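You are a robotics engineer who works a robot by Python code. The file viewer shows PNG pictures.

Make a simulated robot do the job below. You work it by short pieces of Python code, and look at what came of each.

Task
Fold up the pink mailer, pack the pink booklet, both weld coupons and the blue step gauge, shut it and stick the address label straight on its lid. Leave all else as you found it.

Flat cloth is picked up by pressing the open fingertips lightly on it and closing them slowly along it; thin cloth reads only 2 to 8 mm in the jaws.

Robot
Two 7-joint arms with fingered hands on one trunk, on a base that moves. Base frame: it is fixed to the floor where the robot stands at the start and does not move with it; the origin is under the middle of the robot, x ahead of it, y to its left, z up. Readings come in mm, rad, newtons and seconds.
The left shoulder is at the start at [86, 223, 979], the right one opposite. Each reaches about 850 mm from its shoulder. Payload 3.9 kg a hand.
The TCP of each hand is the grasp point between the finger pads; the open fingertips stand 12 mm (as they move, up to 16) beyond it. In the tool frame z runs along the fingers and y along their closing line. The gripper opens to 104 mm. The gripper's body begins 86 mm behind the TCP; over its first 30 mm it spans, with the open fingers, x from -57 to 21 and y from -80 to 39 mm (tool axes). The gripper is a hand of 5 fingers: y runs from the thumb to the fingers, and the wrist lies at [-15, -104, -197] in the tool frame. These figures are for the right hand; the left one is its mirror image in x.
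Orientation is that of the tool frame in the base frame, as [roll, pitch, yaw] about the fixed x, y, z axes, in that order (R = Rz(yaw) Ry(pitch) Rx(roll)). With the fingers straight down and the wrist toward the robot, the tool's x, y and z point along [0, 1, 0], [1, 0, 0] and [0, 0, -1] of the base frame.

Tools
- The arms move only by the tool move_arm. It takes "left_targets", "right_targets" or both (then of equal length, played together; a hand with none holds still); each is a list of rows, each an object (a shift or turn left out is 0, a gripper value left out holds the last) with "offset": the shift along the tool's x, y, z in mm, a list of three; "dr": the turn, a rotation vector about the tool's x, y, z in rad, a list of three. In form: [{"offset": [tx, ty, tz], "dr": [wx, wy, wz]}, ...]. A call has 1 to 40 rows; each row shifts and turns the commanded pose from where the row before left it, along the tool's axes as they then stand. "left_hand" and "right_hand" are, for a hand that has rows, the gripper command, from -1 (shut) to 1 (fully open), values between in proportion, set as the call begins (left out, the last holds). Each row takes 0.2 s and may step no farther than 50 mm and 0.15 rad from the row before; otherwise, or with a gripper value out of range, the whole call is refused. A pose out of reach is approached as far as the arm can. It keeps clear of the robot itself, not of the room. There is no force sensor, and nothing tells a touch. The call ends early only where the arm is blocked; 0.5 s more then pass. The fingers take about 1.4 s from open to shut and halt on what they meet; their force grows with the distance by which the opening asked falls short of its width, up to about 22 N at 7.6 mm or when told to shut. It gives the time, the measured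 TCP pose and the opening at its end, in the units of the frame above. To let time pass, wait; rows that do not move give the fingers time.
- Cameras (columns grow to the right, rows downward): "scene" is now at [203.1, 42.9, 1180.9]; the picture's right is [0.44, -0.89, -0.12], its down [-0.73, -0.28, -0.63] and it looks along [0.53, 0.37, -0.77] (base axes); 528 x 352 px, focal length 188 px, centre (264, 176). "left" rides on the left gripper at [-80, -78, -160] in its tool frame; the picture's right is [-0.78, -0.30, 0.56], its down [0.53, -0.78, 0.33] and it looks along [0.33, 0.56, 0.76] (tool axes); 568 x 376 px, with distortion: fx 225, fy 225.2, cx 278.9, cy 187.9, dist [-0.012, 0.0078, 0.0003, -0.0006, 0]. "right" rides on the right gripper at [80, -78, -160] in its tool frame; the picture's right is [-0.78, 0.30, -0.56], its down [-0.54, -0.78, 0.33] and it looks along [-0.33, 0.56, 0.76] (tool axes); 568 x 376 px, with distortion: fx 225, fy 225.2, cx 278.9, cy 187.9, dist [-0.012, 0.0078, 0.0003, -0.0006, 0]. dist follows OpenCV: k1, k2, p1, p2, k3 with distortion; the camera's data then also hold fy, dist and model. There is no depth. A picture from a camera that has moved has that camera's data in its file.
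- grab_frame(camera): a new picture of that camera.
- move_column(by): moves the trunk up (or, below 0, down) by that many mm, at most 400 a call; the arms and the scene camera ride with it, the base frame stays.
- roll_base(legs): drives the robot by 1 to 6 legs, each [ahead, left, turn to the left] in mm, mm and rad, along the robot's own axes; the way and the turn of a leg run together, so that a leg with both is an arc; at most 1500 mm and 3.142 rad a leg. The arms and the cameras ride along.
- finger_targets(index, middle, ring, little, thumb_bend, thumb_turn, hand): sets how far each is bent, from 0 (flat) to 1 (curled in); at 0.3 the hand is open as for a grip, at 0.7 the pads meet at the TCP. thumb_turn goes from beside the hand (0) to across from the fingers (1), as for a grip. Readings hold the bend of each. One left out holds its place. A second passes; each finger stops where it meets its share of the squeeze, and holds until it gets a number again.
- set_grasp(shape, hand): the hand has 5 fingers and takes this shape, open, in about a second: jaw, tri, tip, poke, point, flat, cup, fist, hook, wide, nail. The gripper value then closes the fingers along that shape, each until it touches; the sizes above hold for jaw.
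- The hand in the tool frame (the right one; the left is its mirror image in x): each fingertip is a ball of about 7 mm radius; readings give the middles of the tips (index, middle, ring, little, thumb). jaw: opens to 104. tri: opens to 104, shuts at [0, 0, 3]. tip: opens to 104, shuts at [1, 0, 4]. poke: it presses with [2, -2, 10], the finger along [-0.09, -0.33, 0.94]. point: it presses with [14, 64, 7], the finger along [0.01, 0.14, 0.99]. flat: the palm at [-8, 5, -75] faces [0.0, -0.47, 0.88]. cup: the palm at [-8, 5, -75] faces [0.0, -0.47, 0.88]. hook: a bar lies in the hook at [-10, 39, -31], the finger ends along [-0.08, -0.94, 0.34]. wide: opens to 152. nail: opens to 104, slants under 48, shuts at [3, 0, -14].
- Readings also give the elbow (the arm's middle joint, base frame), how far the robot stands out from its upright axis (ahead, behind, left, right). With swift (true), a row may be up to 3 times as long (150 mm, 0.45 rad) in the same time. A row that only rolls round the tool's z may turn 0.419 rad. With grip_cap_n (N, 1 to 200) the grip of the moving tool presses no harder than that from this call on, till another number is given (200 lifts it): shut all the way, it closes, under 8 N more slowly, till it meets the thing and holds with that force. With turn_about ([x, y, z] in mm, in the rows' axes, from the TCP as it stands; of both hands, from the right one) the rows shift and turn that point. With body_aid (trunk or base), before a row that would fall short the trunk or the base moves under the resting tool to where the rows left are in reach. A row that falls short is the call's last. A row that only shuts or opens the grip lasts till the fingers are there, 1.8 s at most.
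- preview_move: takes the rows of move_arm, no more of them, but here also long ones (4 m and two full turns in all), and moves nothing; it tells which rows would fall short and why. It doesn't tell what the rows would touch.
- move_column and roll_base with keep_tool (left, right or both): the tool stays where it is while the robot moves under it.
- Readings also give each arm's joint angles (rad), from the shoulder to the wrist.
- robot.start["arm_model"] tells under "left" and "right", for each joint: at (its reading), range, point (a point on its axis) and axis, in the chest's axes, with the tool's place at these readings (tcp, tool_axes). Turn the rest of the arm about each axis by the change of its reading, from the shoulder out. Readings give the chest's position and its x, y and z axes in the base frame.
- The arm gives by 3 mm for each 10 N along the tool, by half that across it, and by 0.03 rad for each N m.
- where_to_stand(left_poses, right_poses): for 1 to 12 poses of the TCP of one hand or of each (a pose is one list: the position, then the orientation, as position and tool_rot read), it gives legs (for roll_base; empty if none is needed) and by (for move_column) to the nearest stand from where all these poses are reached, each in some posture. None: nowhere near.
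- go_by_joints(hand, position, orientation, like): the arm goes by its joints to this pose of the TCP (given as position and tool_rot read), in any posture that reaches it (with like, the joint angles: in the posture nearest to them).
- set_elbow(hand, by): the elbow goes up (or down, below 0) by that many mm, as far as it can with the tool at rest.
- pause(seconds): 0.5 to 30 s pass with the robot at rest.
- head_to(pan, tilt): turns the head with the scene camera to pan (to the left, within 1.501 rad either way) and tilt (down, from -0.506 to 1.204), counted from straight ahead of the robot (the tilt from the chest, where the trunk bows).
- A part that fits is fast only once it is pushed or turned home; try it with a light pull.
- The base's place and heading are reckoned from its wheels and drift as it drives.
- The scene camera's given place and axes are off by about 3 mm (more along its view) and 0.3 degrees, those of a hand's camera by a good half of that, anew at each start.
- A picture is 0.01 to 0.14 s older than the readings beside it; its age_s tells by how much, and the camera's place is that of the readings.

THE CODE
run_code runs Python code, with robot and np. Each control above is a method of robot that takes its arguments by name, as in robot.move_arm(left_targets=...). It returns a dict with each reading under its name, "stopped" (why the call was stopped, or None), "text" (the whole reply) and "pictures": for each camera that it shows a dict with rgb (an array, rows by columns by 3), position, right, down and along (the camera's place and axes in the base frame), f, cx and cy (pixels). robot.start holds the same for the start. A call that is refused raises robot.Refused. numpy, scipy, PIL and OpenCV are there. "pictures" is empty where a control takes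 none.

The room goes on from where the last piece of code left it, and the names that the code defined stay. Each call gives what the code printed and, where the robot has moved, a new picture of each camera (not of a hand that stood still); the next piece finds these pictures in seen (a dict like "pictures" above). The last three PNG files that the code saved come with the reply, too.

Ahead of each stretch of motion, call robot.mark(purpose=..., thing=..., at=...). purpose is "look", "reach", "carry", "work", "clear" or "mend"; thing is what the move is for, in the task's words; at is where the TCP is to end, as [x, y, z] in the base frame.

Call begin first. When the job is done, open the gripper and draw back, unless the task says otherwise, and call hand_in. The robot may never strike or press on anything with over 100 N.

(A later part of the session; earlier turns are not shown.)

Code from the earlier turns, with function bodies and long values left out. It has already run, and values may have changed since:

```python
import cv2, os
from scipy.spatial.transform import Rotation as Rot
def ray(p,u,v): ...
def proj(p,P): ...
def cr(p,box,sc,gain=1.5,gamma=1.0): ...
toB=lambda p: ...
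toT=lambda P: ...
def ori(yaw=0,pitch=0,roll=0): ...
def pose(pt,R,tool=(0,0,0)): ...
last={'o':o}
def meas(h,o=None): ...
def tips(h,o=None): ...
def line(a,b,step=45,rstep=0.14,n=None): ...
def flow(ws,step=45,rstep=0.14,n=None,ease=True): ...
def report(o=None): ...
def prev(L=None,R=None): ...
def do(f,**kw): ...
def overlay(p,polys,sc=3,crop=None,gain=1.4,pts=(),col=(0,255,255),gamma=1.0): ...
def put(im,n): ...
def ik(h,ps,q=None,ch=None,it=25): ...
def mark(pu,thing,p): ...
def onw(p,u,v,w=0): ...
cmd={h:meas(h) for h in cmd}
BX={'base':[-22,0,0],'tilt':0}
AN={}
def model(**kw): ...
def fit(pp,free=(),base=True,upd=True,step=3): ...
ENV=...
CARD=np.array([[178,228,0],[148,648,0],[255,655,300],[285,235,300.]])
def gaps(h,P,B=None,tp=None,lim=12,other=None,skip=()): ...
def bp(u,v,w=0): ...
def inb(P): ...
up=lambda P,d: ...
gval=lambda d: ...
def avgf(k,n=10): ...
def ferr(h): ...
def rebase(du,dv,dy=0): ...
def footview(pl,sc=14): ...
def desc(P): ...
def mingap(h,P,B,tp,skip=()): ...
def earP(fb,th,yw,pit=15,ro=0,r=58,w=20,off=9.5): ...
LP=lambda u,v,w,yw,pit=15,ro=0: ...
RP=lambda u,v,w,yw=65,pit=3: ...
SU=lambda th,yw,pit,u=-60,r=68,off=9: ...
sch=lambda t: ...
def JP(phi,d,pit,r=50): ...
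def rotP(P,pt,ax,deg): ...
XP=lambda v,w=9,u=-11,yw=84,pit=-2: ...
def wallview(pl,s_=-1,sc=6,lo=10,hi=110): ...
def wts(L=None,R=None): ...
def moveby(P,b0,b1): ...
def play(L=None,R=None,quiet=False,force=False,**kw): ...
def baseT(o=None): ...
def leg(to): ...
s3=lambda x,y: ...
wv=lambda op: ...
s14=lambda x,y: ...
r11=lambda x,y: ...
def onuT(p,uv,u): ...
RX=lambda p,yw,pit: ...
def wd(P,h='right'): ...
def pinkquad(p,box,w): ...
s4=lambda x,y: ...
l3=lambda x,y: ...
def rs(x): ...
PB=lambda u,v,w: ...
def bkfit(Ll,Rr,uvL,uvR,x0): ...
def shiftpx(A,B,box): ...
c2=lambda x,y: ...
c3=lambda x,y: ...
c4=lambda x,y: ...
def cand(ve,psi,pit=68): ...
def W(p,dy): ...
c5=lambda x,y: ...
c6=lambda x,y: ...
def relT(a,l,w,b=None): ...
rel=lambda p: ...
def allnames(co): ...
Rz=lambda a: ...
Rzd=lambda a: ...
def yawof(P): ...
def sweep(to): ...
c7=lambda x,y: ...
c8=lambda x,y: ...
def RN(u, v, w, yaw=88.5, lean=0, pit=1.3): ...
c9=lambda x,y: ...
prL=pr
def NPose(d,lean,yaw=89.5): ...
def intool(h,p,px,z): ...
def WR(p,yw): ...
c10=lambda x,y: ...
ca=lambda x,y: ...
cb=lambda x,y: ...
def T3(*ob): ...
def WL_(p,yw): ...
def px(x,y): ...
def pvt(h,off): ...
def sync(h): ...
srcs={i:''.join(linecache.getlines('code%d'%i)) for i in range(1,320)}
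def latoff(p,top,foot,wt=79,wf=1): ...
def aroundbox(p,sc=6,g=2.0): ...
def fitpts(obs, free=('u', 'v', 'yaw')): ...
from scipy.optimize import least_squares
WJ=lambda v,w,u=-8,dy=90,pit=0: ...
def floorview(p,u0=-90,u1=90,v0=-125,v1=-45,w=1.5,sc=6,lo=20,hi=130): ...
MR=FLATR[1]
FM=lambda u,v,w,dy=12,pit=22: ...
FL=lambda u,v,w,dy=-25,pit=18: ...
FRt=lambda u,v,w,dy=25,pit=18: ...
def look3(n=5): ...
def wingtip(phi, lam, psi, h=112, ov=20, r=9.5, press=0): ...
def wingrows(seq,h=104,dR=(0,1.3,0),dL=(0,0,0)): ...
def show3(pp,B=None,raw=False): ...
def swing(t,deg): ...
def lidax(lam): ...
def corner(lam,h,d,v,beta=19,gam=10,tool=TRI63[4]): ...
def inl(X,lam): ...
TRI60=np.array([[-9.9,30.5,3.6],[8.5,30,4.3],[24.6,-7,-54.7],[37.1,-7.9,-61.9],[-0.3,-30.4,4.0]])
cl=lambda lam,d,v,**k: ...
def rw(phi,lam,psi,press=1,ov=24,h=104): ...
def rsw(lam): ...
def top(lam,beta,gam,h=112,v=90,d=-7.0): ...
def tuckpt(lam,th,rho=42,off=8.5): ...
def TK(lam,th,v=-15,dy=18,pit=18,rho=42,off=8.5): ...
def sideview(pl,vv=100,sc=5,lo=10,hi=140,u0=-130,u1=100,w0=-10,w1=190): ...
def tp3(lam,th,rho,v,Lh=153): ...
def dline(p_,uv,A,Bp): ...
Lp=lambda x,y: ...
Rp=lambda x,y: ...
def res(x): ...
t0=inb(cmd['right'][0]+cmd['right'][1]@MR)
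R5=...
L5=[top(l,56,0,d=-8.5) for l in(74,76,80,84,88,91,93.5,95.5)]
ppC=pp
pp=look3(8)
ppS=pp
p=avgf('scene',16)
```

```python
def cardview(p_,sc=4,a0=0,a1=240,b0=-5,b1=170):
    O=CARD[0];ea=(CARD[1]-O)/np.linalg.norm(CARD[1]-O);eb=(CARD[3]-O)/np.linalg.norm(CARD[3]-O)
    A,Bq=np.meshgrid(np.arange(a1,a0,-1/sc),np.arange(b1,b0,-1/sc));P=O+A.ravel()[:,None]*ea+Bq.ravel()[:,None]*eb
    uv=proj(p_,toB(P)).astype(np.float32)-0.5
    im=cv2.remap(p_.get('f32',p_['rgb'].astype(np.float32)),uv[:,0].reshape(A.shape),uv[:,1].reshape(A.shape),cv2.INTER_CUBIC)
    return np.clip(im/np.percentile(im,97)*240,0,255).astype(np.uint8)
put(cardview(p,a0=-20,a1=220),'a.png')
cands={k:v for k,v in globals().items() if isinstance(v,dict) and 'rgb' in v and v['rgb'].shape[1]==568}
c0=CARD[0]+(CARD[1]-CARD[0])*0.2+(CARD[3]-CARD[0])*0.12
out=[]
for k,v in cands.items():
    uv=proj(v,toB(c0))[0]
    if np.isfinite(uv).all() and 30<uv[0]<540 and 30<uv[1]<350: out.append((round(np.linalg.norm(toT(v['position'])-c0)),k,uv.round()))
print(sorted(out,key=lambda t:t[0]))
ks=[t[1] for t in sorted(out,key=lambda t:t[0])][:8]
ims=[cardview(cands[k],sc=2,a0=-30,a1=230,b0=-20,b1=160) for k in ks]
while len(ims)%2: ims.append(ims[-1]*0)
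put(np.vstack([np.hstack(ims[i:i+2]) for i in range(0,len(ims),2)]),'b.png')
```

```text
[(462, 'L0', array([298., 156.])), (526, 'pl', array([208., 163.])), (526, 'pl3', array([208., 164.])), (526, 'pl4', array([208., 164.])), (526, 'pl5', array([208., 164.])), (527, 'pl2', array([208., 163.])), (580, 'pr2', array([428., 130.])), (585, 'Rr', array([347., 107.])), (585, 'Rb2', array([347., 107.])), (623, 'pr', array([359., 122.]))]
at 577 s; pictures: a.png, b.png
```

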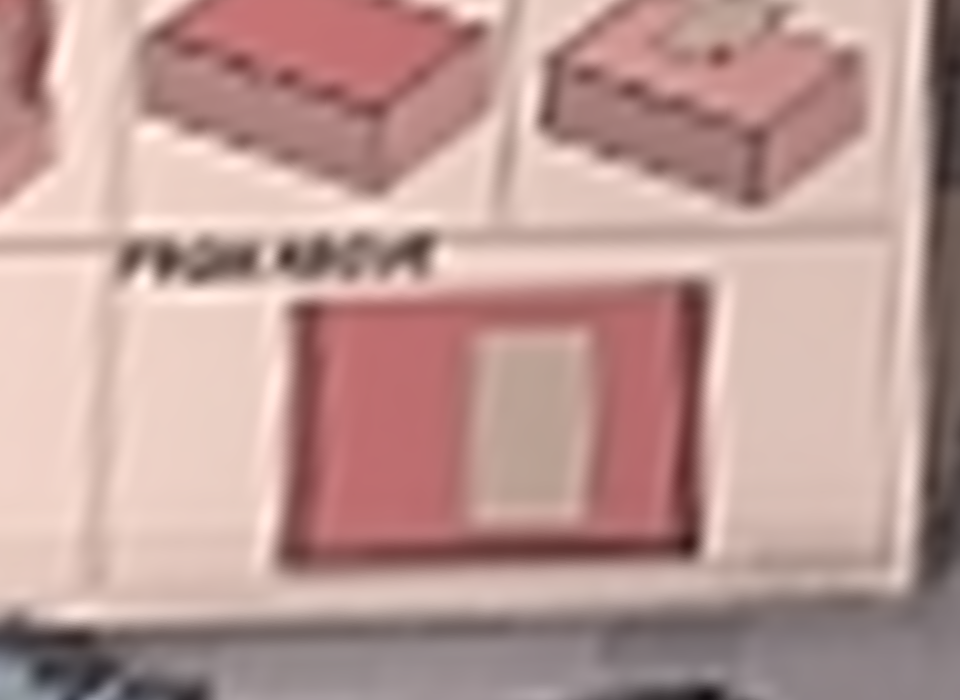

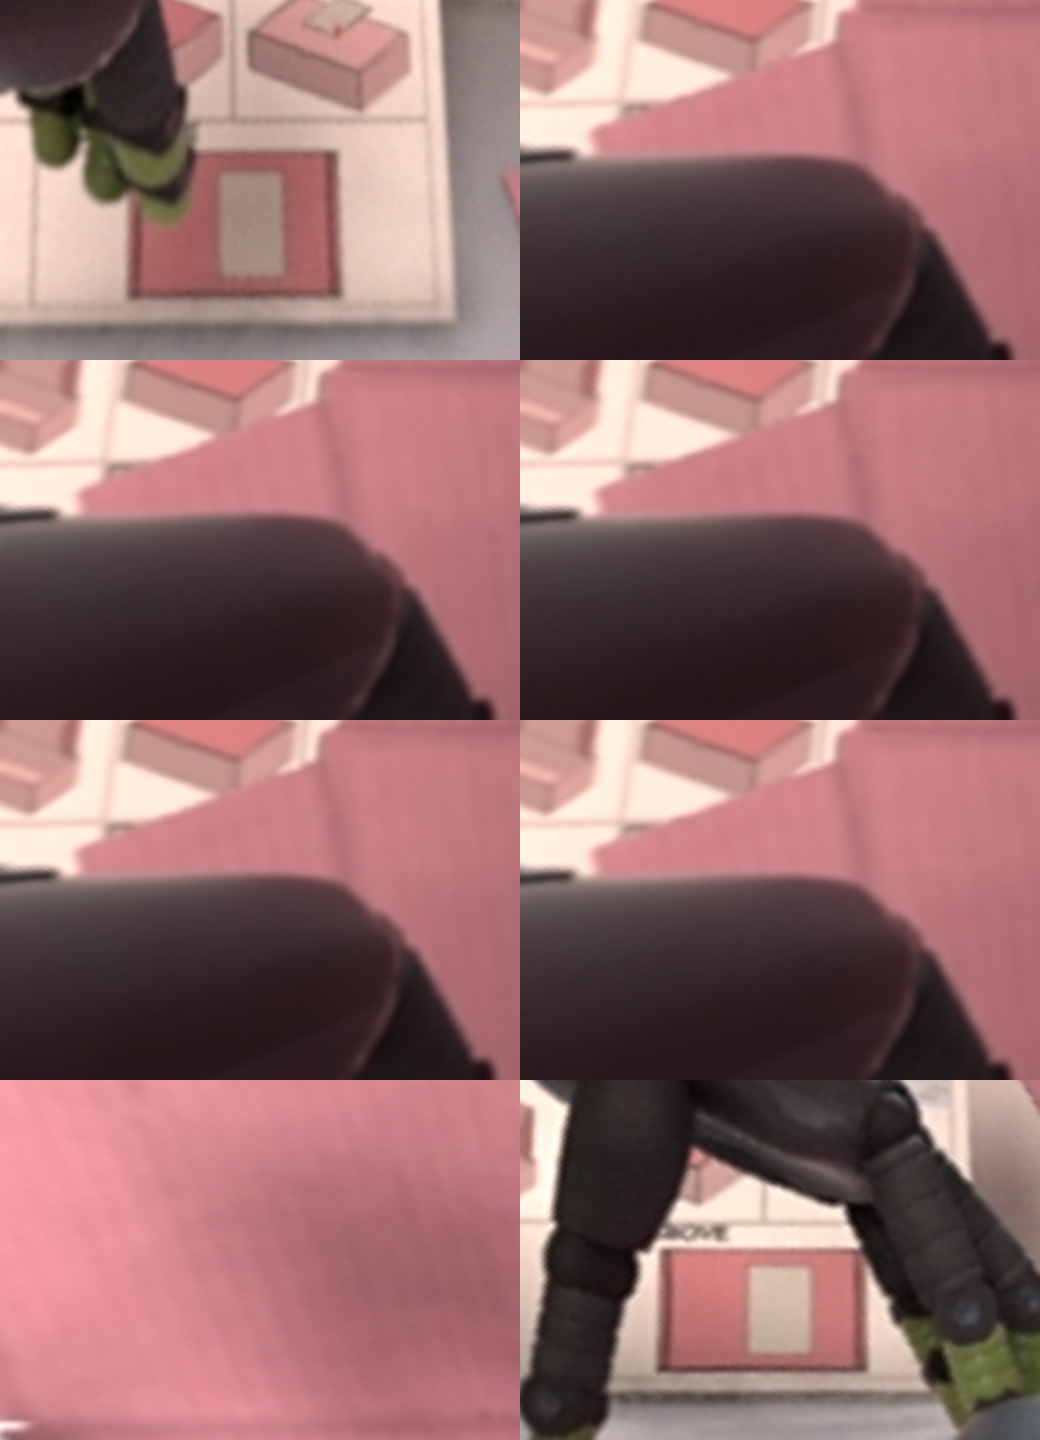

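```python
Sp=lambda x,y:(322+x/16,118+y/16)
for w_ in(68,72,76):
    Q=np.array([onw(p,*Sp(*q),w_) for q in((336,250),(642,268),(402,550),(606,563))]);print(w_,Q.round(1).tolist(),np.linalg.norm(Q[0]-Q[1]).round(1),np.linalg.norm(Q[0]-Q[2]).round(1))
print('disp',[onw(p,*Sp(*q),w_).round(0) for q,w_ in(((250,196),70),((700,228),70),((212,655),-2.5),((175,400),-2.5),((290,470),70))])
AN.update(lid=93.4,tuck=88,wL=90,wR=90);fit(ppS,[],upd=True)
B=model()
put(overlay(ppS['scene'],{k:B[k] for k in('lid','f','oL','oR')},8,(200,130,330,220),1.7),'s.png')
put(overlay(ppS['right'],{k:B[k] for k in('lid','f','oL','oR')},4,(170,0,360,180),1.7),'r.png')
```

```text
68 [[243.0, -278.4, 68.0], [243.4, -356.9, 68.0], [124.5, -274.6, 68.0], [124.8, -322.0, 68.0]] 78.6 118.6
72 [[237.4, -276.2, 72.0], [237.7, -354.1, 72.0], [119.8, -272.5, 72.0], [120.2, -319.5, 72.0]] 77.9 117.6
76 [[231.8, -274.1, 76.0], [232.1, -351.3, 76.0], [115.2, -270.4, 76.0], [115.5, -317.0, 76.0]] 77.3 116.6
disp [array([ 262., -258.,   70.]), array([ 260., -375.,   70.]), array([ 159., -255.,   -2.]), array([ 265., -259.,   -2.]), array([ 149., -252.,   70.])]
base [-29.5  32.3   8.4] tilt 0 {'f': 86.0, 'fl': 0.0, 'b': 86.6, 'lid': 93.4, 'ebR': 90.0, 'efR': 90.0, 'oR': 90.0, 'iR': 180.0, 'ebL': 88.0, 'efL': 88.0, 'oL': 90.0, 'iL': 180.0, 'tuck': 88.0, 'wL': 90.0, 'wR': 90.0}
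at 577 s; pictures: s.png, r.png
```

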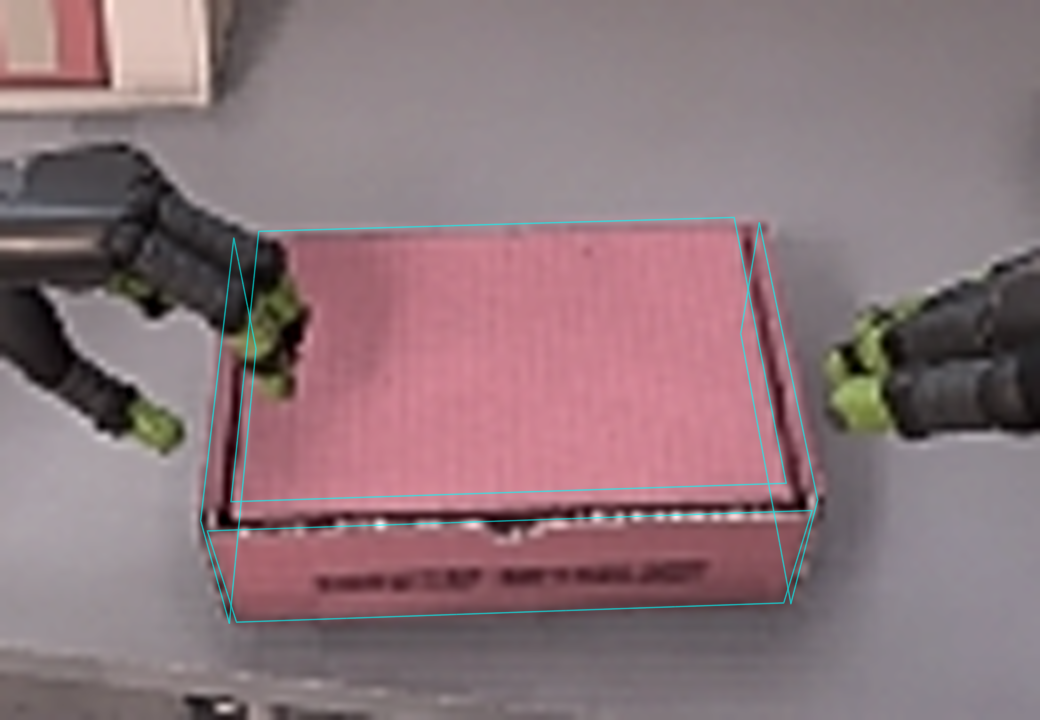

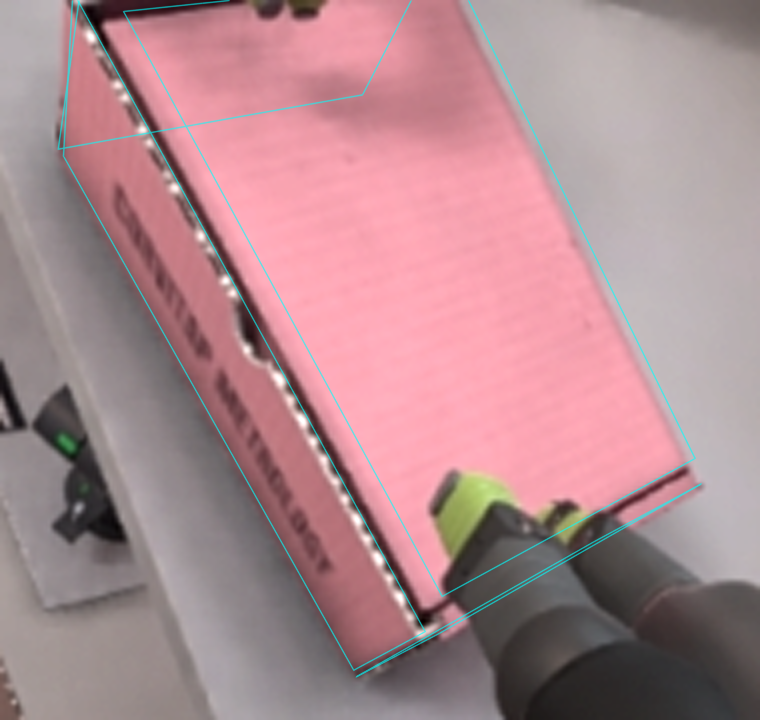

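```python
TRR=lambda d:np.array([[9.3,d/2,4.0],[-9.0,d/2,4.1],[-25.8,-6.9,-56.3],[-35.4,-8.3,-62.4],[0,-d/2,3.0]])
ENV['disp']=((149,-378,0),(265,-252,71))
GLb=lambda u,v=-311.5,w=72,yw=-1,pit=58:pose((u,v,w),ori(yw,pit))
ws=[cmd['right'],pose((-80,-255,135),ori(18,22)),GLb(30,w=92,yw=2,pit=50),GLb(85,w=76)]
pR=flow(ws,step=45,rstep=0.145);print(len(pR))
sol=ik('right',pR+[GLb(110),GLb(131)])
for P,(q,e,pts) in zip(pR+[GLb(110),GLb(131)],sol): print(P[0].round(0),gaps('right',P,B,TRR(50),40),wd(P),'elbow',pts[3].round(0),q.round(1))
o=prev(None,pR+[GLb(110),GLb(131)])
```

```text
13
[-173. -172.  173.] [] 262 elbow [-292. -515.  393.] [ 1.9  1.1 -1.7  2.4  1.4 -1.2  0.9]
[-158. -189.  167.] [] 251 elbow [-319. -535.  373.] [ 1.8  1.2 -1.7  2.5  1.2 -1.2  0.9]
[-141. -206.  160.] [] 245 elbow [-346. -549.  357.] [ 1.7  1.3 -1.7  2.5  1.1 -1.1  0.9]
[-124. -222.  153.] [] 245 elbow [-371. -559.  347.] [ 1.6  1.4 -1.6  2.5  0.9 -1.   0.9]
[-105. -237.  145.] [] 249 elbow [-391. -565.  342.] [ 1.5  1.5 -1.6  2.5  0.7 -0.9  1. ]
[ -85. -251.  137.] [] 258 elbow [-403. -568.  339.] [ 1.3  1.5 -1.6  2.4  0.4 -0.8  1.2]
[ -65. -266.  129.] [] 271 elbow [-405. -568.  335.] [ 1.2  1.5 -1.6  2.4  0.1 -0.7  1.4]
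[ -44. -282.  120.] [] 288 elbow [-401. -567.  328.] [ 1.1  1.5 -1.6  2.3 -0.1 -0.8  1.6]
[ -22. -297.  111.] [] 311 elbow [-392. -563.  316.] [ 1.   1.4 -1.5  2.2 -0.4 -0.8  1.8]
[   3. -307.  101.] [] 339 elbow [-378. -557.  298.] [ 0.9  1.4 -1.5  2.1 -0.6 -0.9  2. ]
[  31. -312.   92.] [] 371 elbow [-360. -544.  271.] [ 0.8  1.3 -1.4  2.  -0.7 -1.   2.1]
[  66. -312.   81.] [] 411 elbow [-341. -526.  241.] [ 0.8  1.2 -1.4  1.9 -0.9 -1.   2.1]
[  85. -312.   76.] [] 434 elbow [-333. -514.  223.] [ 0.7  1.1 -1.3  1.8 -0.9 -1.   2.2]
[ 110. -312.   72.] ['disp-i3 23'] 456 elbow [-324. -502.  210.] [ 0.7  1.  -1.2  1.7 -0.9 -0.9  2.2]
[ 131. -312.   72.] ['disp-m3 13'] 473 elbow [-316. -492.  201.] [ 0.7  1.  -1.2  1.6 -1.  -0.8  2.1]
every row is in reach
right fingertips at the last pose, as now bent (base frame): [[757.0, -79.0, 1049.0], [773.0, -98.0, 1058.0], [773.0, -121.0, 1050.0], [760.0, -148.0, 1039.0], [709.0, -66.0, 1027.0]]
at 577 s; pictures: scene
```

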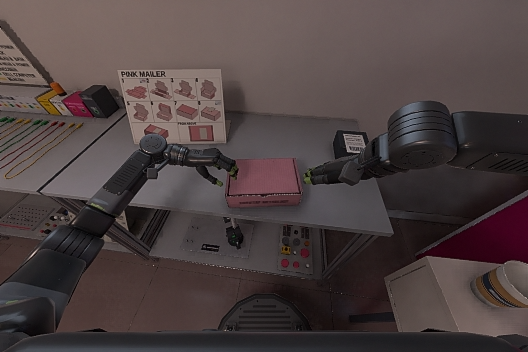

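```python
ws=[cmd['right'],pose((-70,-250,135),ori(20,20)),GLb(30,w=92,yw=3,pit=48),GLb(82,w=76)]
pR=flow(ws,step=45,rstep=0.145)
mark('reach','address label',GLb(131))
do('set_grasp',shape='tri',hand='right')
play(R=pR,right_hand=gval(52))
print(tips('right').round(1))
pp=look3(8)
put(cr(pp['right'],(0,0,568,376),2,1.6),'r.png');put(cr(pp['scene'],(310,115,410,195),10,1.7),'s.png')
```

```text
left tcp [-74.8 143.8  88.4] err [ 0.4 -1.   0.1] rot err 0.004 w 44.6 elbow [-361.7  404.6  154.3] q [0.723, 0.642, -0.62, 1.395, 2.046, -1.33, -1.143]
right tcp [  81.8 -310.9   74.5] err [-0.2  0.6 -1.5] rot err 0.006 w 38.3 elbow [-295.6 -508.6  279.5] q [1.215, 1.079, -1.958, 1.772, -0.822, -1.164, 2.334]
t 581.4 stopped None ["right joints allow a turn about the tool's z of: [5.411, -1.745]"]
[[ 100.  -302.8   94.4]
 [  98.5 -320.1   94.4]
 [  30.  -335.1   97.3]
 [  24.8 -346.3  100.4]
 [  70.4 -310.7   50.8]]
at 581 s; pictures: scene, right, r.png, s.png
```

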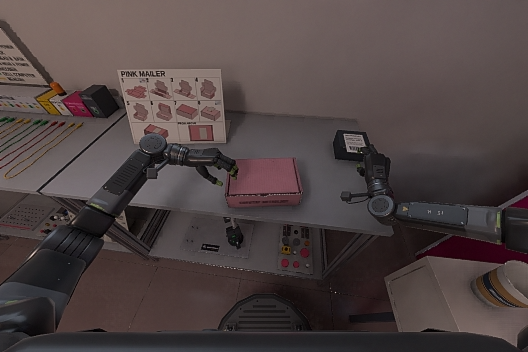

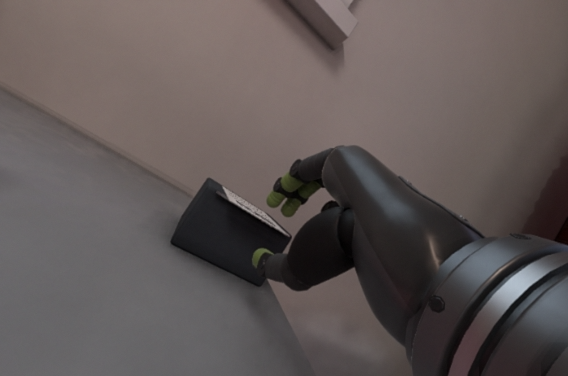

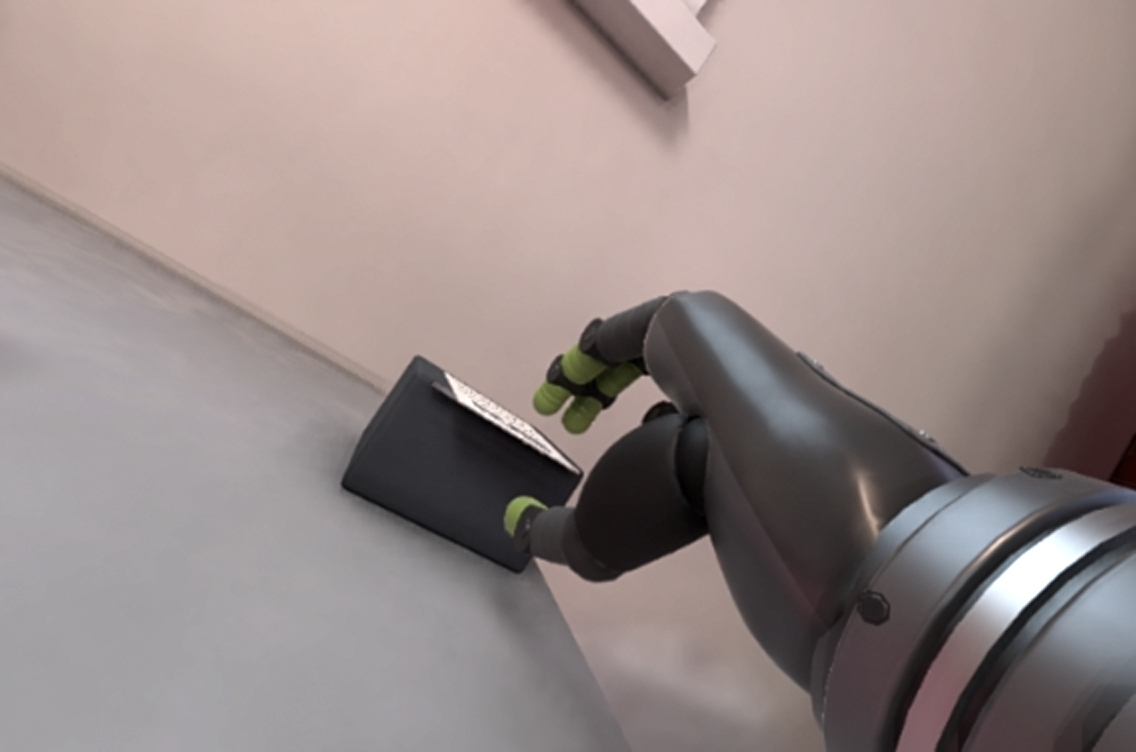

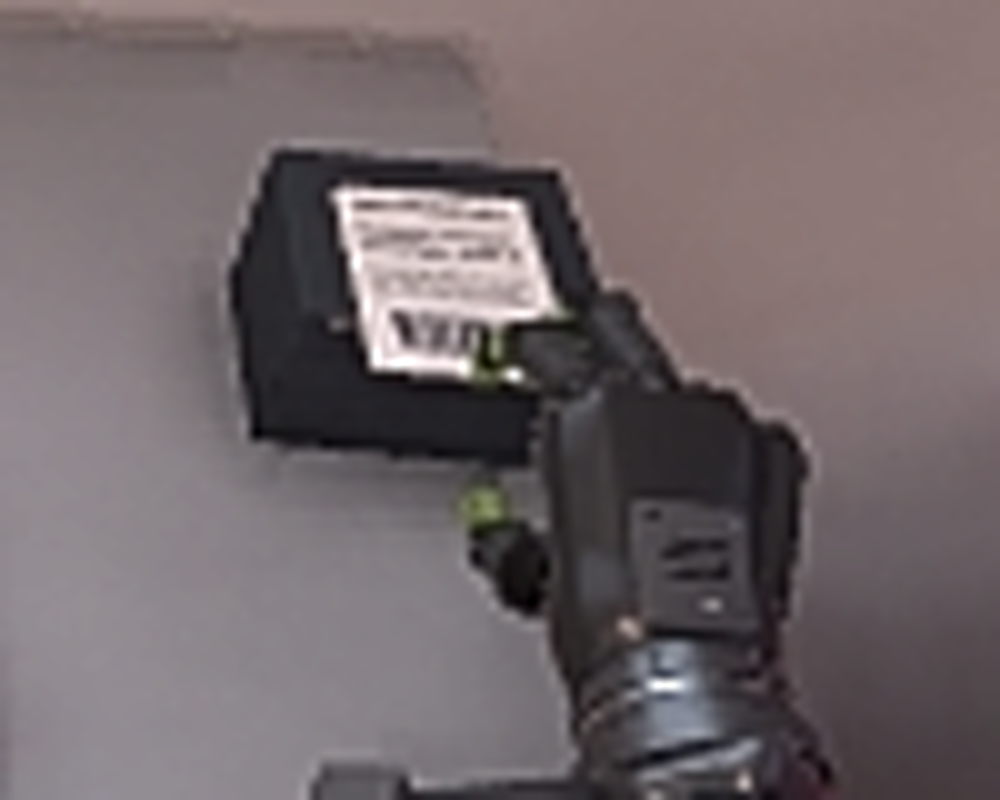

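```python
pr=avgf('right',16);p=pp['scene']
put(cr(pr,(200,170,305,250),12,2.2),'r.png')
Sp=lambda x,y:(310+x/10,115+y/10)
print([onw(p,*Sp(*q),72).round(1) for q in((333,187),(523,197),(372,371),(520,379))])
print(toT(pr['position']))
```

```text
[array([ 235.1, -276.9,   72. ]), array([ 236.2, -354.2,   72. ]), array([ 120. , -272.6,   72. ]), array([ 121.2, -327.2,   72. ])]
[ -94.  -229.2   95.9]
at 581 s; pictures: r.png
```

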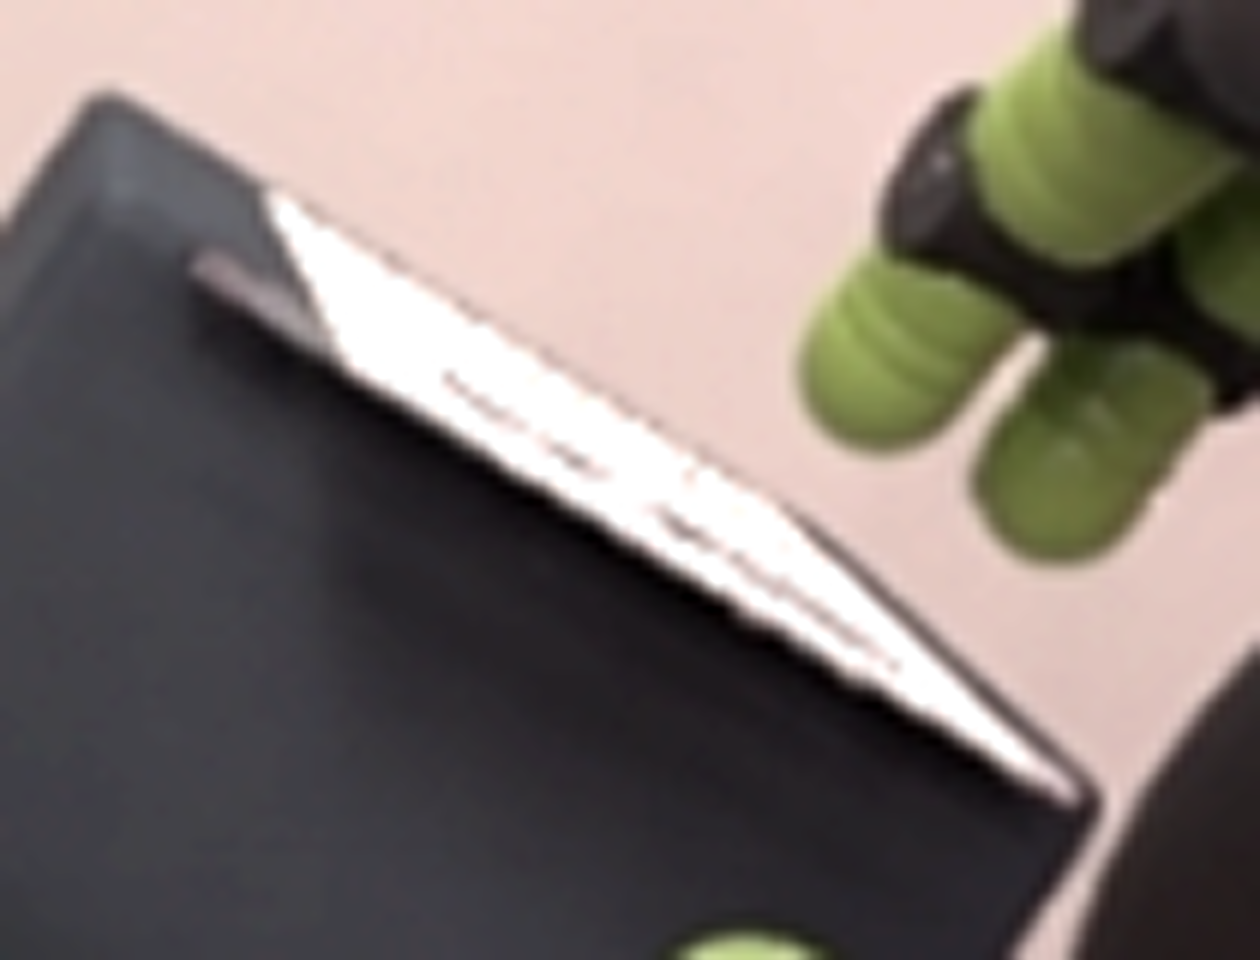

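```python
Rq=lambda x,y:(200+x/12,170+y/12)
NL=T3((pr,*Rq(345,368)),(p,*Sp(372,371)));FLc=T3((pr,*Rq(268,190)),(p,*Sp(333,187)));FRc=T3((pr,*Rq(780,505)),(p,*Sp(523,197)))
print(NL,FLc,FRc)
def onu(p_,uv,u):
    o_,d_=ray(p_,*uv);a=toT(o_);e=toT(o_+100*d_)-a;return a+e*(u-a[0])/e[0]
for u_ in(116,120,124): print(u_,onu(pr,Rq(345,368),u_).round(1),onu(pr,Rq(1080,805),u_).round(1))
print('bar',onu(pr,Rq(197,265),150).round(1))
```

```text
[ 118.6 -272.8   73.3] [ 231.9 -276.7   74.6] [ 231.6 -353.    75.2]
116 [ 116.  -273.    73.9] [ 116.  -348.6   74.2]
120 [ 120.  -273.9   73.4] [ 120.  -350.9   73.8]
124 [ 124.  -274.7   73. ] [ 124.  -353.2   73.4]
bar [ 150.  -264.    71.3]
at 581 s; pictures: none, as the robot has not moved
```

```python
G=GLb(131.5,v=-312.5,w=77.3,yw=-1.5,pit=63)
play(R=line(cmd['right'],G,n=3),right_hand=gval(42),quiet=True)
print(tips('right').round(1)[[0,1,4]])
play(R=[G],right_hand=-1,grip_cap_n=12)
print(tips('right').round(1)[[0,1,4]],last['o']['right_fingertips'])
pp=look3(8)
put(cr(pp['right'],(180,130,340,290),6,1.5),'r.png');put(cr(pp['scene'],(310,115,410,195),10,1.7),'s.png')
```

```text
[[ 144.6 -305.1   93.7]
 [ 145.3 -322.3   93.8]
 [ 125.4 -312.8   57.9]]
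left tcp [-75.1 143.   88.6] err [ 0.1 -1.8  0.3] rot err 0.001 w 44.6 elbow [-361.7  404.6  154.3] q [0.723, 0.642, -0.618, 1.396, 2.046, -1.328, -1.141]
right tcp [ 132.8 -313.5   78.4] err [ 1.3 -1.   1.1] rot err 0.005 w 0.0 elbow [-267.5 -482.   265.4] q [1.187, 0.963, -1.908, 1.545, -0.89, -1.141, 2.431]
t 584.3 stopped None ["right joints allow a turn about the tool's z of: [5.411, -1.92]"]
[[ 137.7 -304.7   78.8]
 [ 137.1 -323.1   79.9]
 [ 129.9 -313.8   65.7]] [[8.9, 2.5, 4.1], [-9.5, 3.4, 3.4], [-24.7, -7.2, -55.0], [-37.4, -8.2, -62.3], [-0.3, -12.6, 3.3]]
at 584 s; pictures: scene, right, r.png, s.png
```

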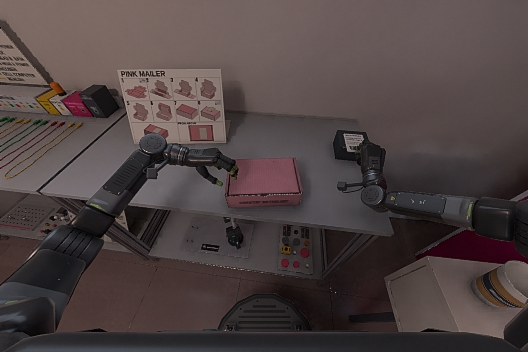

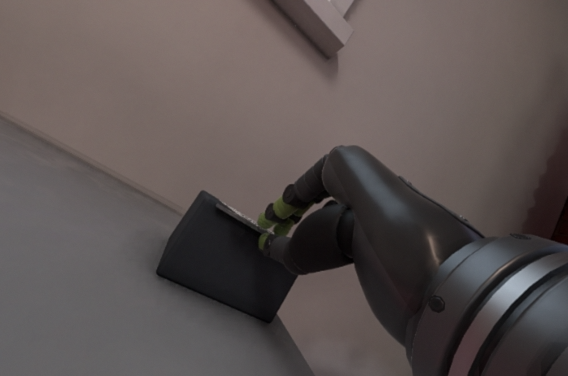

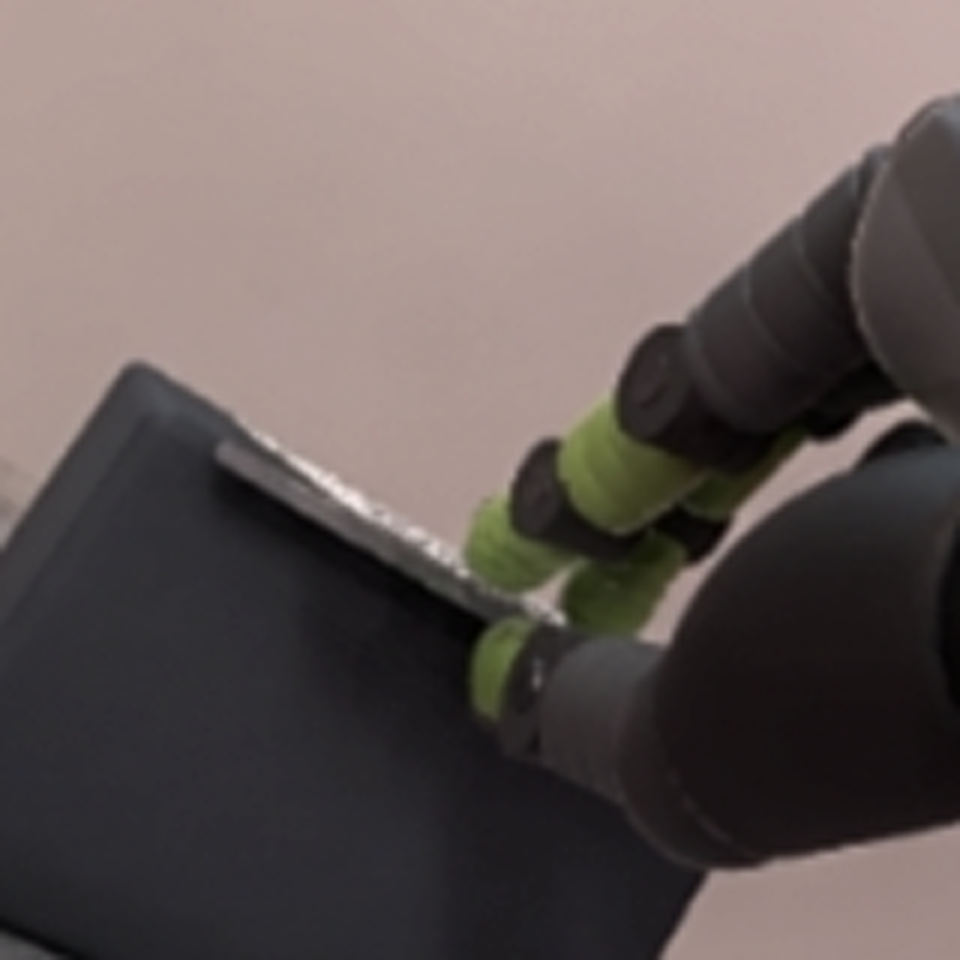

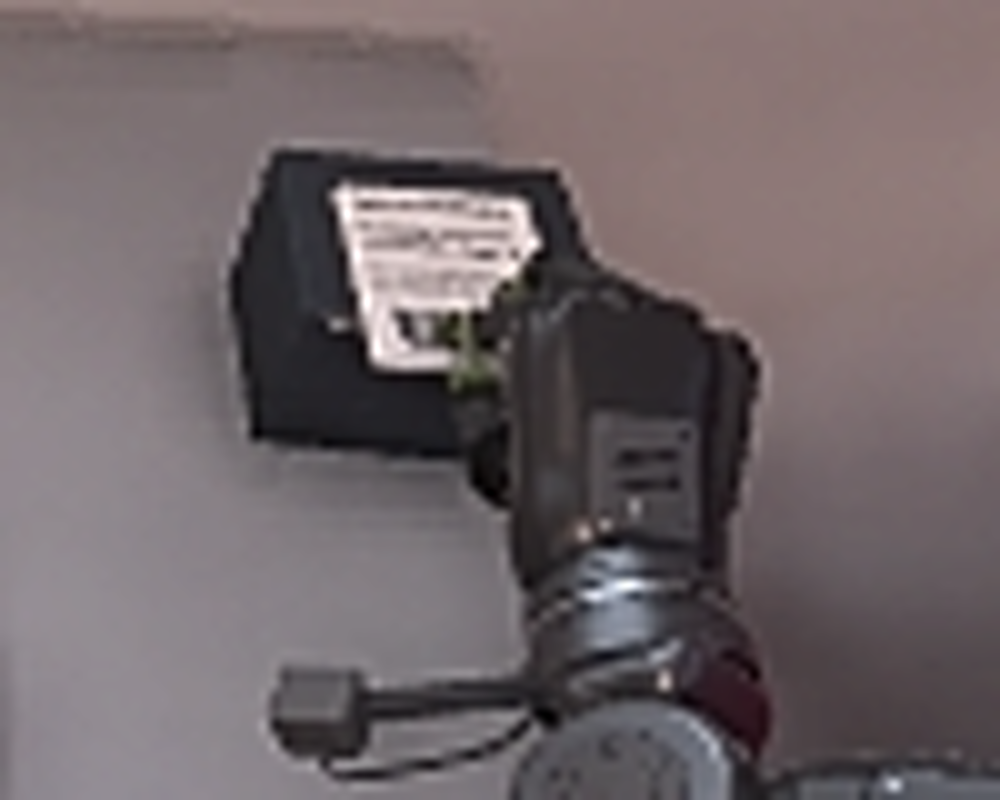

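```python
Gq=lambda u,w,pit:GLb(u,v=-312.5,w=w,yw=-1.5,pit=pit)
mark('carry','address label',pose(bp(-50,-19,110),ori(8,72)))
play(R=[G,Gq(131,81,63),Gq(130,88,64),Gq(128,98,66),Gq(124,111,68),Gq(118,126,70)],quiet=True)
print(tips('right').round(1)[[0,1,4]],last['o']['right_fingertips'],ferr('right'))
pp=look3(8)
put(cr(pp['right'],(130,100,340,330),5,1.7),'r.png');put(cr(pp['scene'],(310,115,410,195),10,1.7),'s.png');put(cr(pp['left'],(200,100,340,200),6,1.7),'l.png')
```

```text
[[ 121.8 -303.3  122.9]
 [ 121.7 -320.3  126.3]
 [ 116.8 -312.7  115.7]] [[8.3, -0.4, 3.3], [-8.7, 2.9, 2.4], [-24.2, -4.4, -65.0], [-37.0, -5.0, -71.1], [-1.2, -8.8, 1.3]] ('shift', array([ 0.8,  0.9, -1.6]), 'M', array([0.1, 0.1, 0.1]))
at 586 s; pictures: scene, right, r.png, s.png, l.png
```

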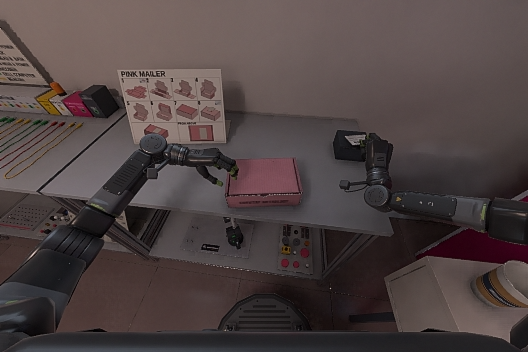

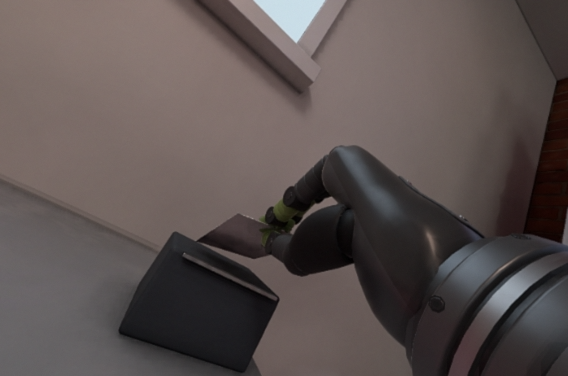

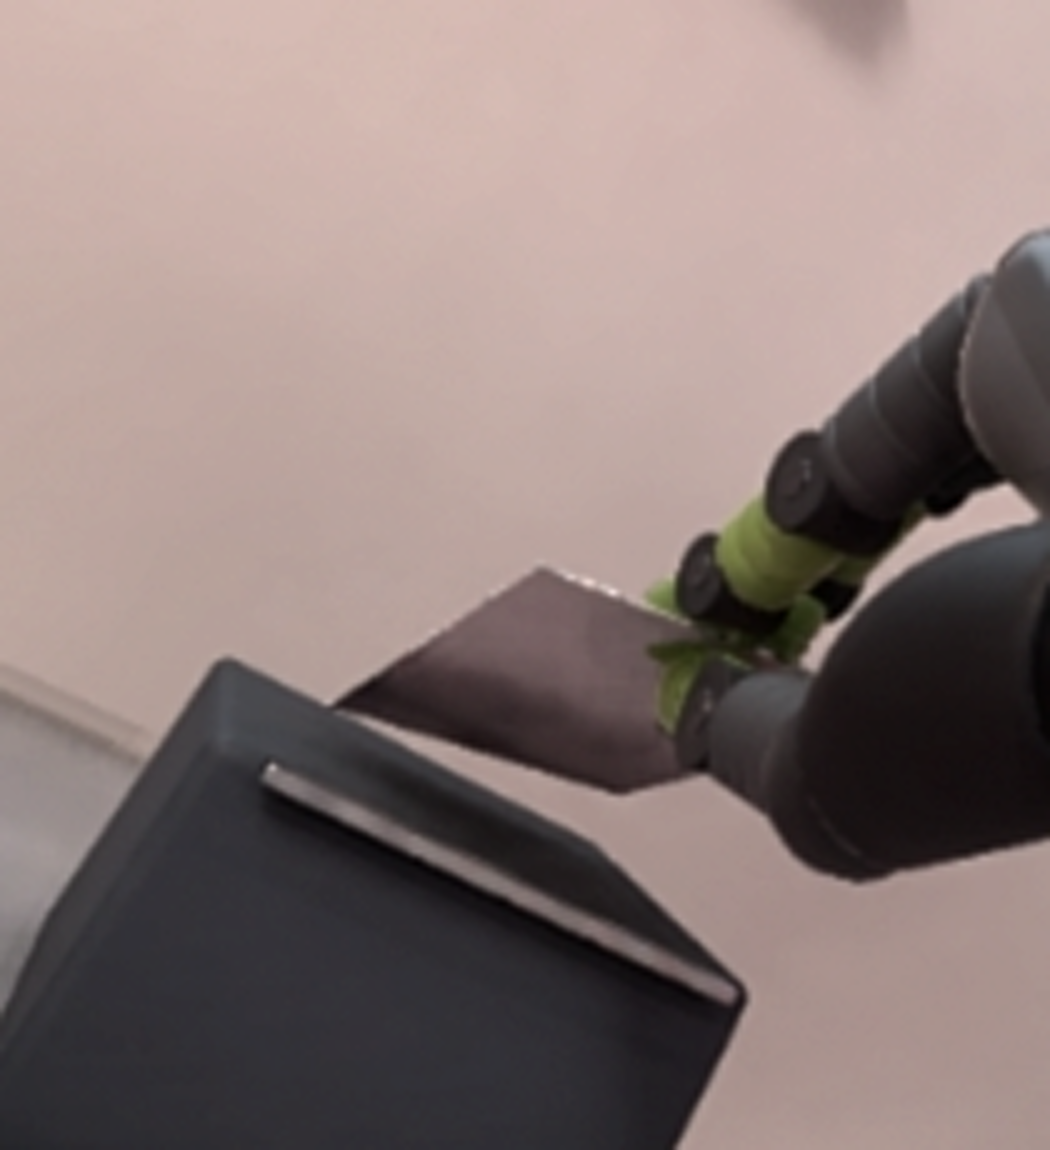

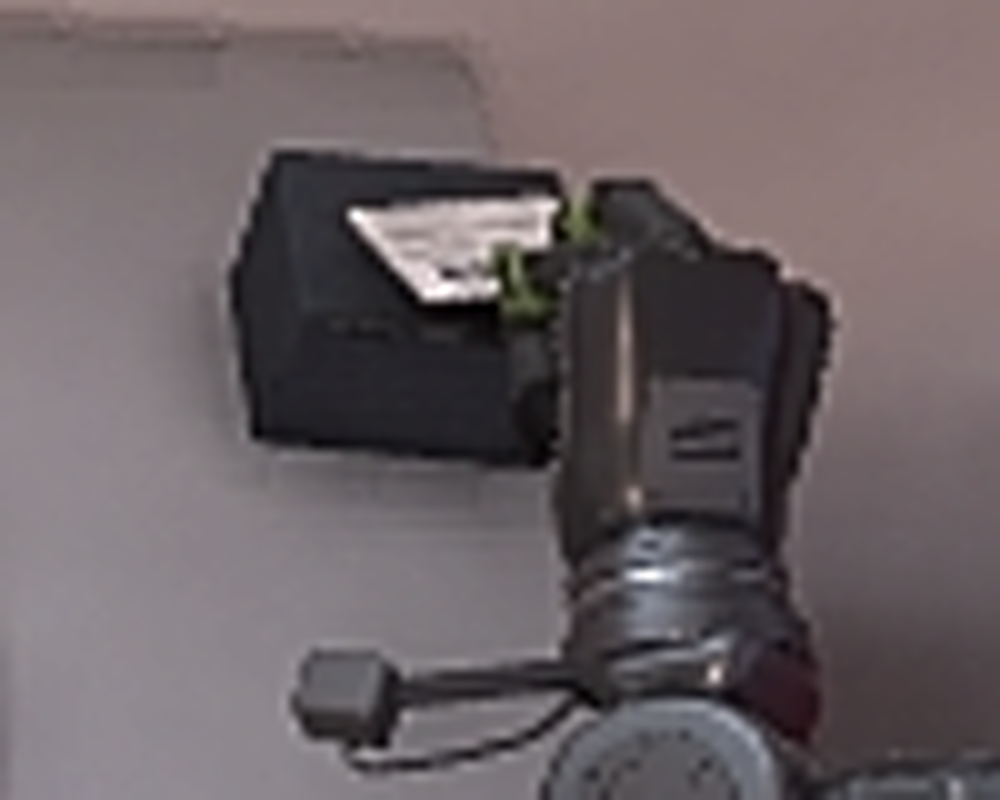

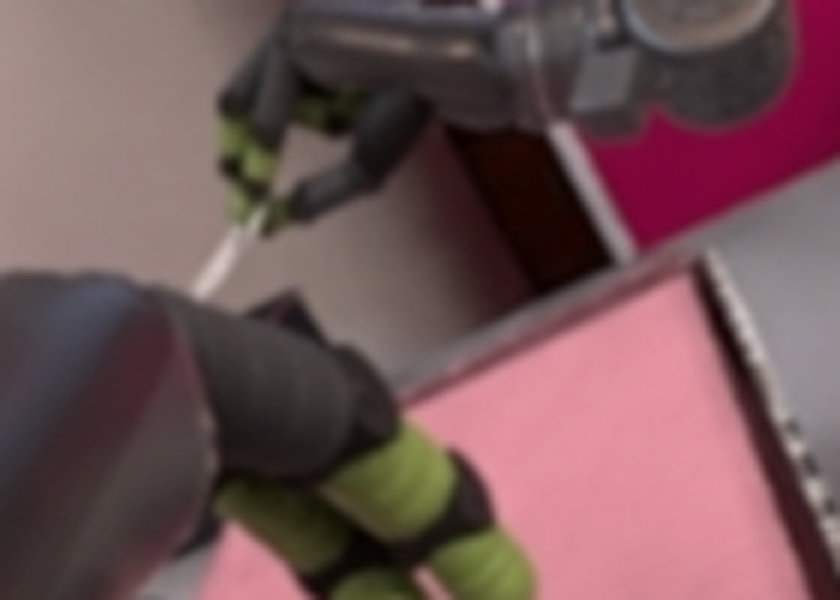

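```python
LW,LL=76.5,115.
def labcorners(x,Lw=None,Ll=None):
    # x: centre (3) and rotvec (3) in tool frame; label axes: X to its left, Y normal up, Z to its far end
    Lw=Lw or LW;Ll=Ll or LL;Rl=Rot.from_rotvec(x[3:6]).as_matrix()
    return {k:x[:3]+Rl@np.array([a*Lw/2,0,b*Ll/2]) for k,(a,b) in dict(NL=(1,-1),NR=(-1,-1),FL=(1,1),FR=(-1,1)).items()}
def labfit(obs,x0,size=False,M=None):
    M=M or meas('right')
    def res(x):
        C=labcorners(x,*(x[6:8] if size else ()));r=[]
        for p_,k,uv in obs:
            if len(k)==2: r+=list(proj(p_,toB(M[0]+M[1]@C[k]))[0]-uv)
            else: r.append(dline(p_,uv,M[0]+M[1]@C[k[:2]],M[0]+M[1]@C[k[2:]]))
        n=Rot.from_rotvec(x[3:6]).as_matrix()[:,1];tp=np.array(last['o']['right_fingertips']);mid=((tp[0]+tp[1])/2+tp[4])/2
        r.append(0.3*(mid-x[:3])@n)
        if size: r+=[0.15*(x[6]-76.5),0.15*(x[7]-116)]
        return r
    r=least_squares(res,np.r_[x0[:6],LW,LL] if size else x0[:6]);print(r.x.round(2),r.fun.round(1));return r.x
obs=[(pp['right'],'NL',(238.6,213.6)),(pp['right'],'FL',(195.6,241.6)),(pp['right'],'FR',(254.4,259)),(pp['scene'],'FL',(344.7,135.9)),(pp['scene'],'FR',(366,134.8)),(pp['scene'],'NL',(352.4,145.3))]
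xl=labfit(obs,np.array([0,-5,48,0,0,0.]),size=True)
M=meas('right');C=labcorners(xl,*xl[6:8]);print({k:(M[0]+M[1]@v).round(1).tolist() for k,v in C.items()});print({k:v.round(1).tolist() for k,v in C.items()})
print(np.degrees(xl[3:6]).round(1))
```

```text
[ -0.7  -4.6  45.3   0.   -0.   -0.2  76.8 117.1] [-0.   0.   0.  -0.   0.3  0.2  0.   0.2 -1.  -0.4  0.1 -0.1 -0.   0.   0.2]
{'NL': [104.1, -273.1, 119.2], 'NR': [105.9, -348.8, 132.0], 'FL': [213.1, -277.7, 76.8], 'FR': [214.9, -353.4, 89.6]}
{'NL': [38.1, -10.3, -12.7], 'NR': [-37.6, 3.1, -13.7], 'FL': [36.1, -12.3, 104.3], 'FR': [-39.6, 1.0, 103.3]}
[  1.1  -0.9 -10. ]
at 586 s; pictures: none, as the robot has not moved
```

```python
LW,LL=76.8,117.1
def edgefit(p_,A,Bp,half=6,n=40,kind='step',sgn=1,trim=0.12):
    # sub-pixel line on the plane w=const through A,Bp (T frame): returns offset points in T
    A=np.array(A,float);Bp=np.array(Bp,float);d=(Bp-A)/np.linalg.norm(Bp-A);nn=np.array([-d[1],d[0],0]);out=[]
    ts=np.arange(-half,half+.01,0.25);g=p_['f32'].astype(np.float32)
    for s in np.linspace(trim,1-trim,n):
        P=A+(Bp-A)*s+ts[:,None]*nn;uv=proj(p_,toB(P)).astype(np.float32)-0.5
        v=cv2.remap(g,uv[None,:,0],uv[None,:,1],cv2.INTER_CUBIC)[0]
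        sig={'dark':-v[:,0],'pink':np.gradient(v[:,0]-v[:,1])*sgn,'lum':np.gradient(v[:,0])*sgn,'green':np.gradient(v[:,1])*sgn}[kind]
        wt=np.clip(sig-(sig.max()+np.median(sig))/2,0,None);out.append((s*np.linalg.norm(Bp-A),(wt*ts).sum()/wt.sum()))
    out=np.array(out);k=np.polyfit(out[:,0],out[:,1],1);r=out[:,1]-np.polyval(k,out[:,0]);ok=np.abs(r)<max(2*r.std(),0.3);k=np.polyfit(out[ok,0],out[ok,1],1)
    return round(np.degrees(np.arctan2(d[1],d[0])+np.arctan(k[0])),2),inb((A+Bp)/2+nn*np.polyval(k,np.linalg.norm(Bp-A)/2)).round(1),round(r[ok].std(),2)
ps=avgf('scene',16)
for nm,p_ in(('scene',ps),('right',ppS['right'])):
    print(nm,'back',edgefit(p_,bp(80,60,77),bp(80,-109,77),kind='pink',sgn=-1))
    print(nm,'front',edgefit(p_,bp(-76,109,75.5),bp(-76,-109,75.5),kind='lum',sgn=1))
print('right gap',edgefit(ps,bp(-75,-113,77),bp(80,-113,77),kind='dark'),'left gap',edgefit(ps,bp(-75,113,77),bp(0,113,77),kind='dark'))
print([inb(onw(ppS['right'],170+x/4,y/4,w_)).round(1) for x,y,w_ in((103,20,75.5),(428,612,75.5),(687,467,77))])
print([inb(onw(ppS['scene'],200+x/8,130+y/8,w_)).round(1) for x,y,w_ in((235,513,75.5),(795,500,75.5),(745,228,77))],inb(onw(ppC['scene'],200+256/8,130+238/8,77)).round(1))
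print(BX)
```

```text
scene back (np.float64(-82.54), array([ 76.6, -24.5,  77. ]), np.float64(0.78))
scene front (np.float64(-81.96), array([-76.8,   0. ,  75.5]), np.float64(0.56))
right back (np.float64(-81.61), array([ 75.6, -24.5,  77. ]), np.float64(0.2))
right front (np.float64(-81.57), array([-78.9,   0. ,  75.5]), np.float64(0.12))
right gap (np.float64(8.28), array([   2.5, -112.2,   77. ]), np.float64(0.33)) left gap (np.float64(8.46), array([-37.5, 110.7,  77. ]), np.float64(0.29))
[array([-77.8, 107.4,  75.5]), array([ -77.6, -111.4,   75.5]), array([  73.7, -110.5,   77. ])]
[array([-74.6, 107.1,  75.5]), array([ -77.4, -111.3,   75.5]), array([  73.7, -112.7,   77. ])] [ 77.4 110.5  77. ]
{'base': [np.float64(-29.51423718650738), np.float64(32.30830794619911), np.float64(8.372155269825065)], 'tilt': 0}
at 586 s; pictures: none, as the robot has not moved
```

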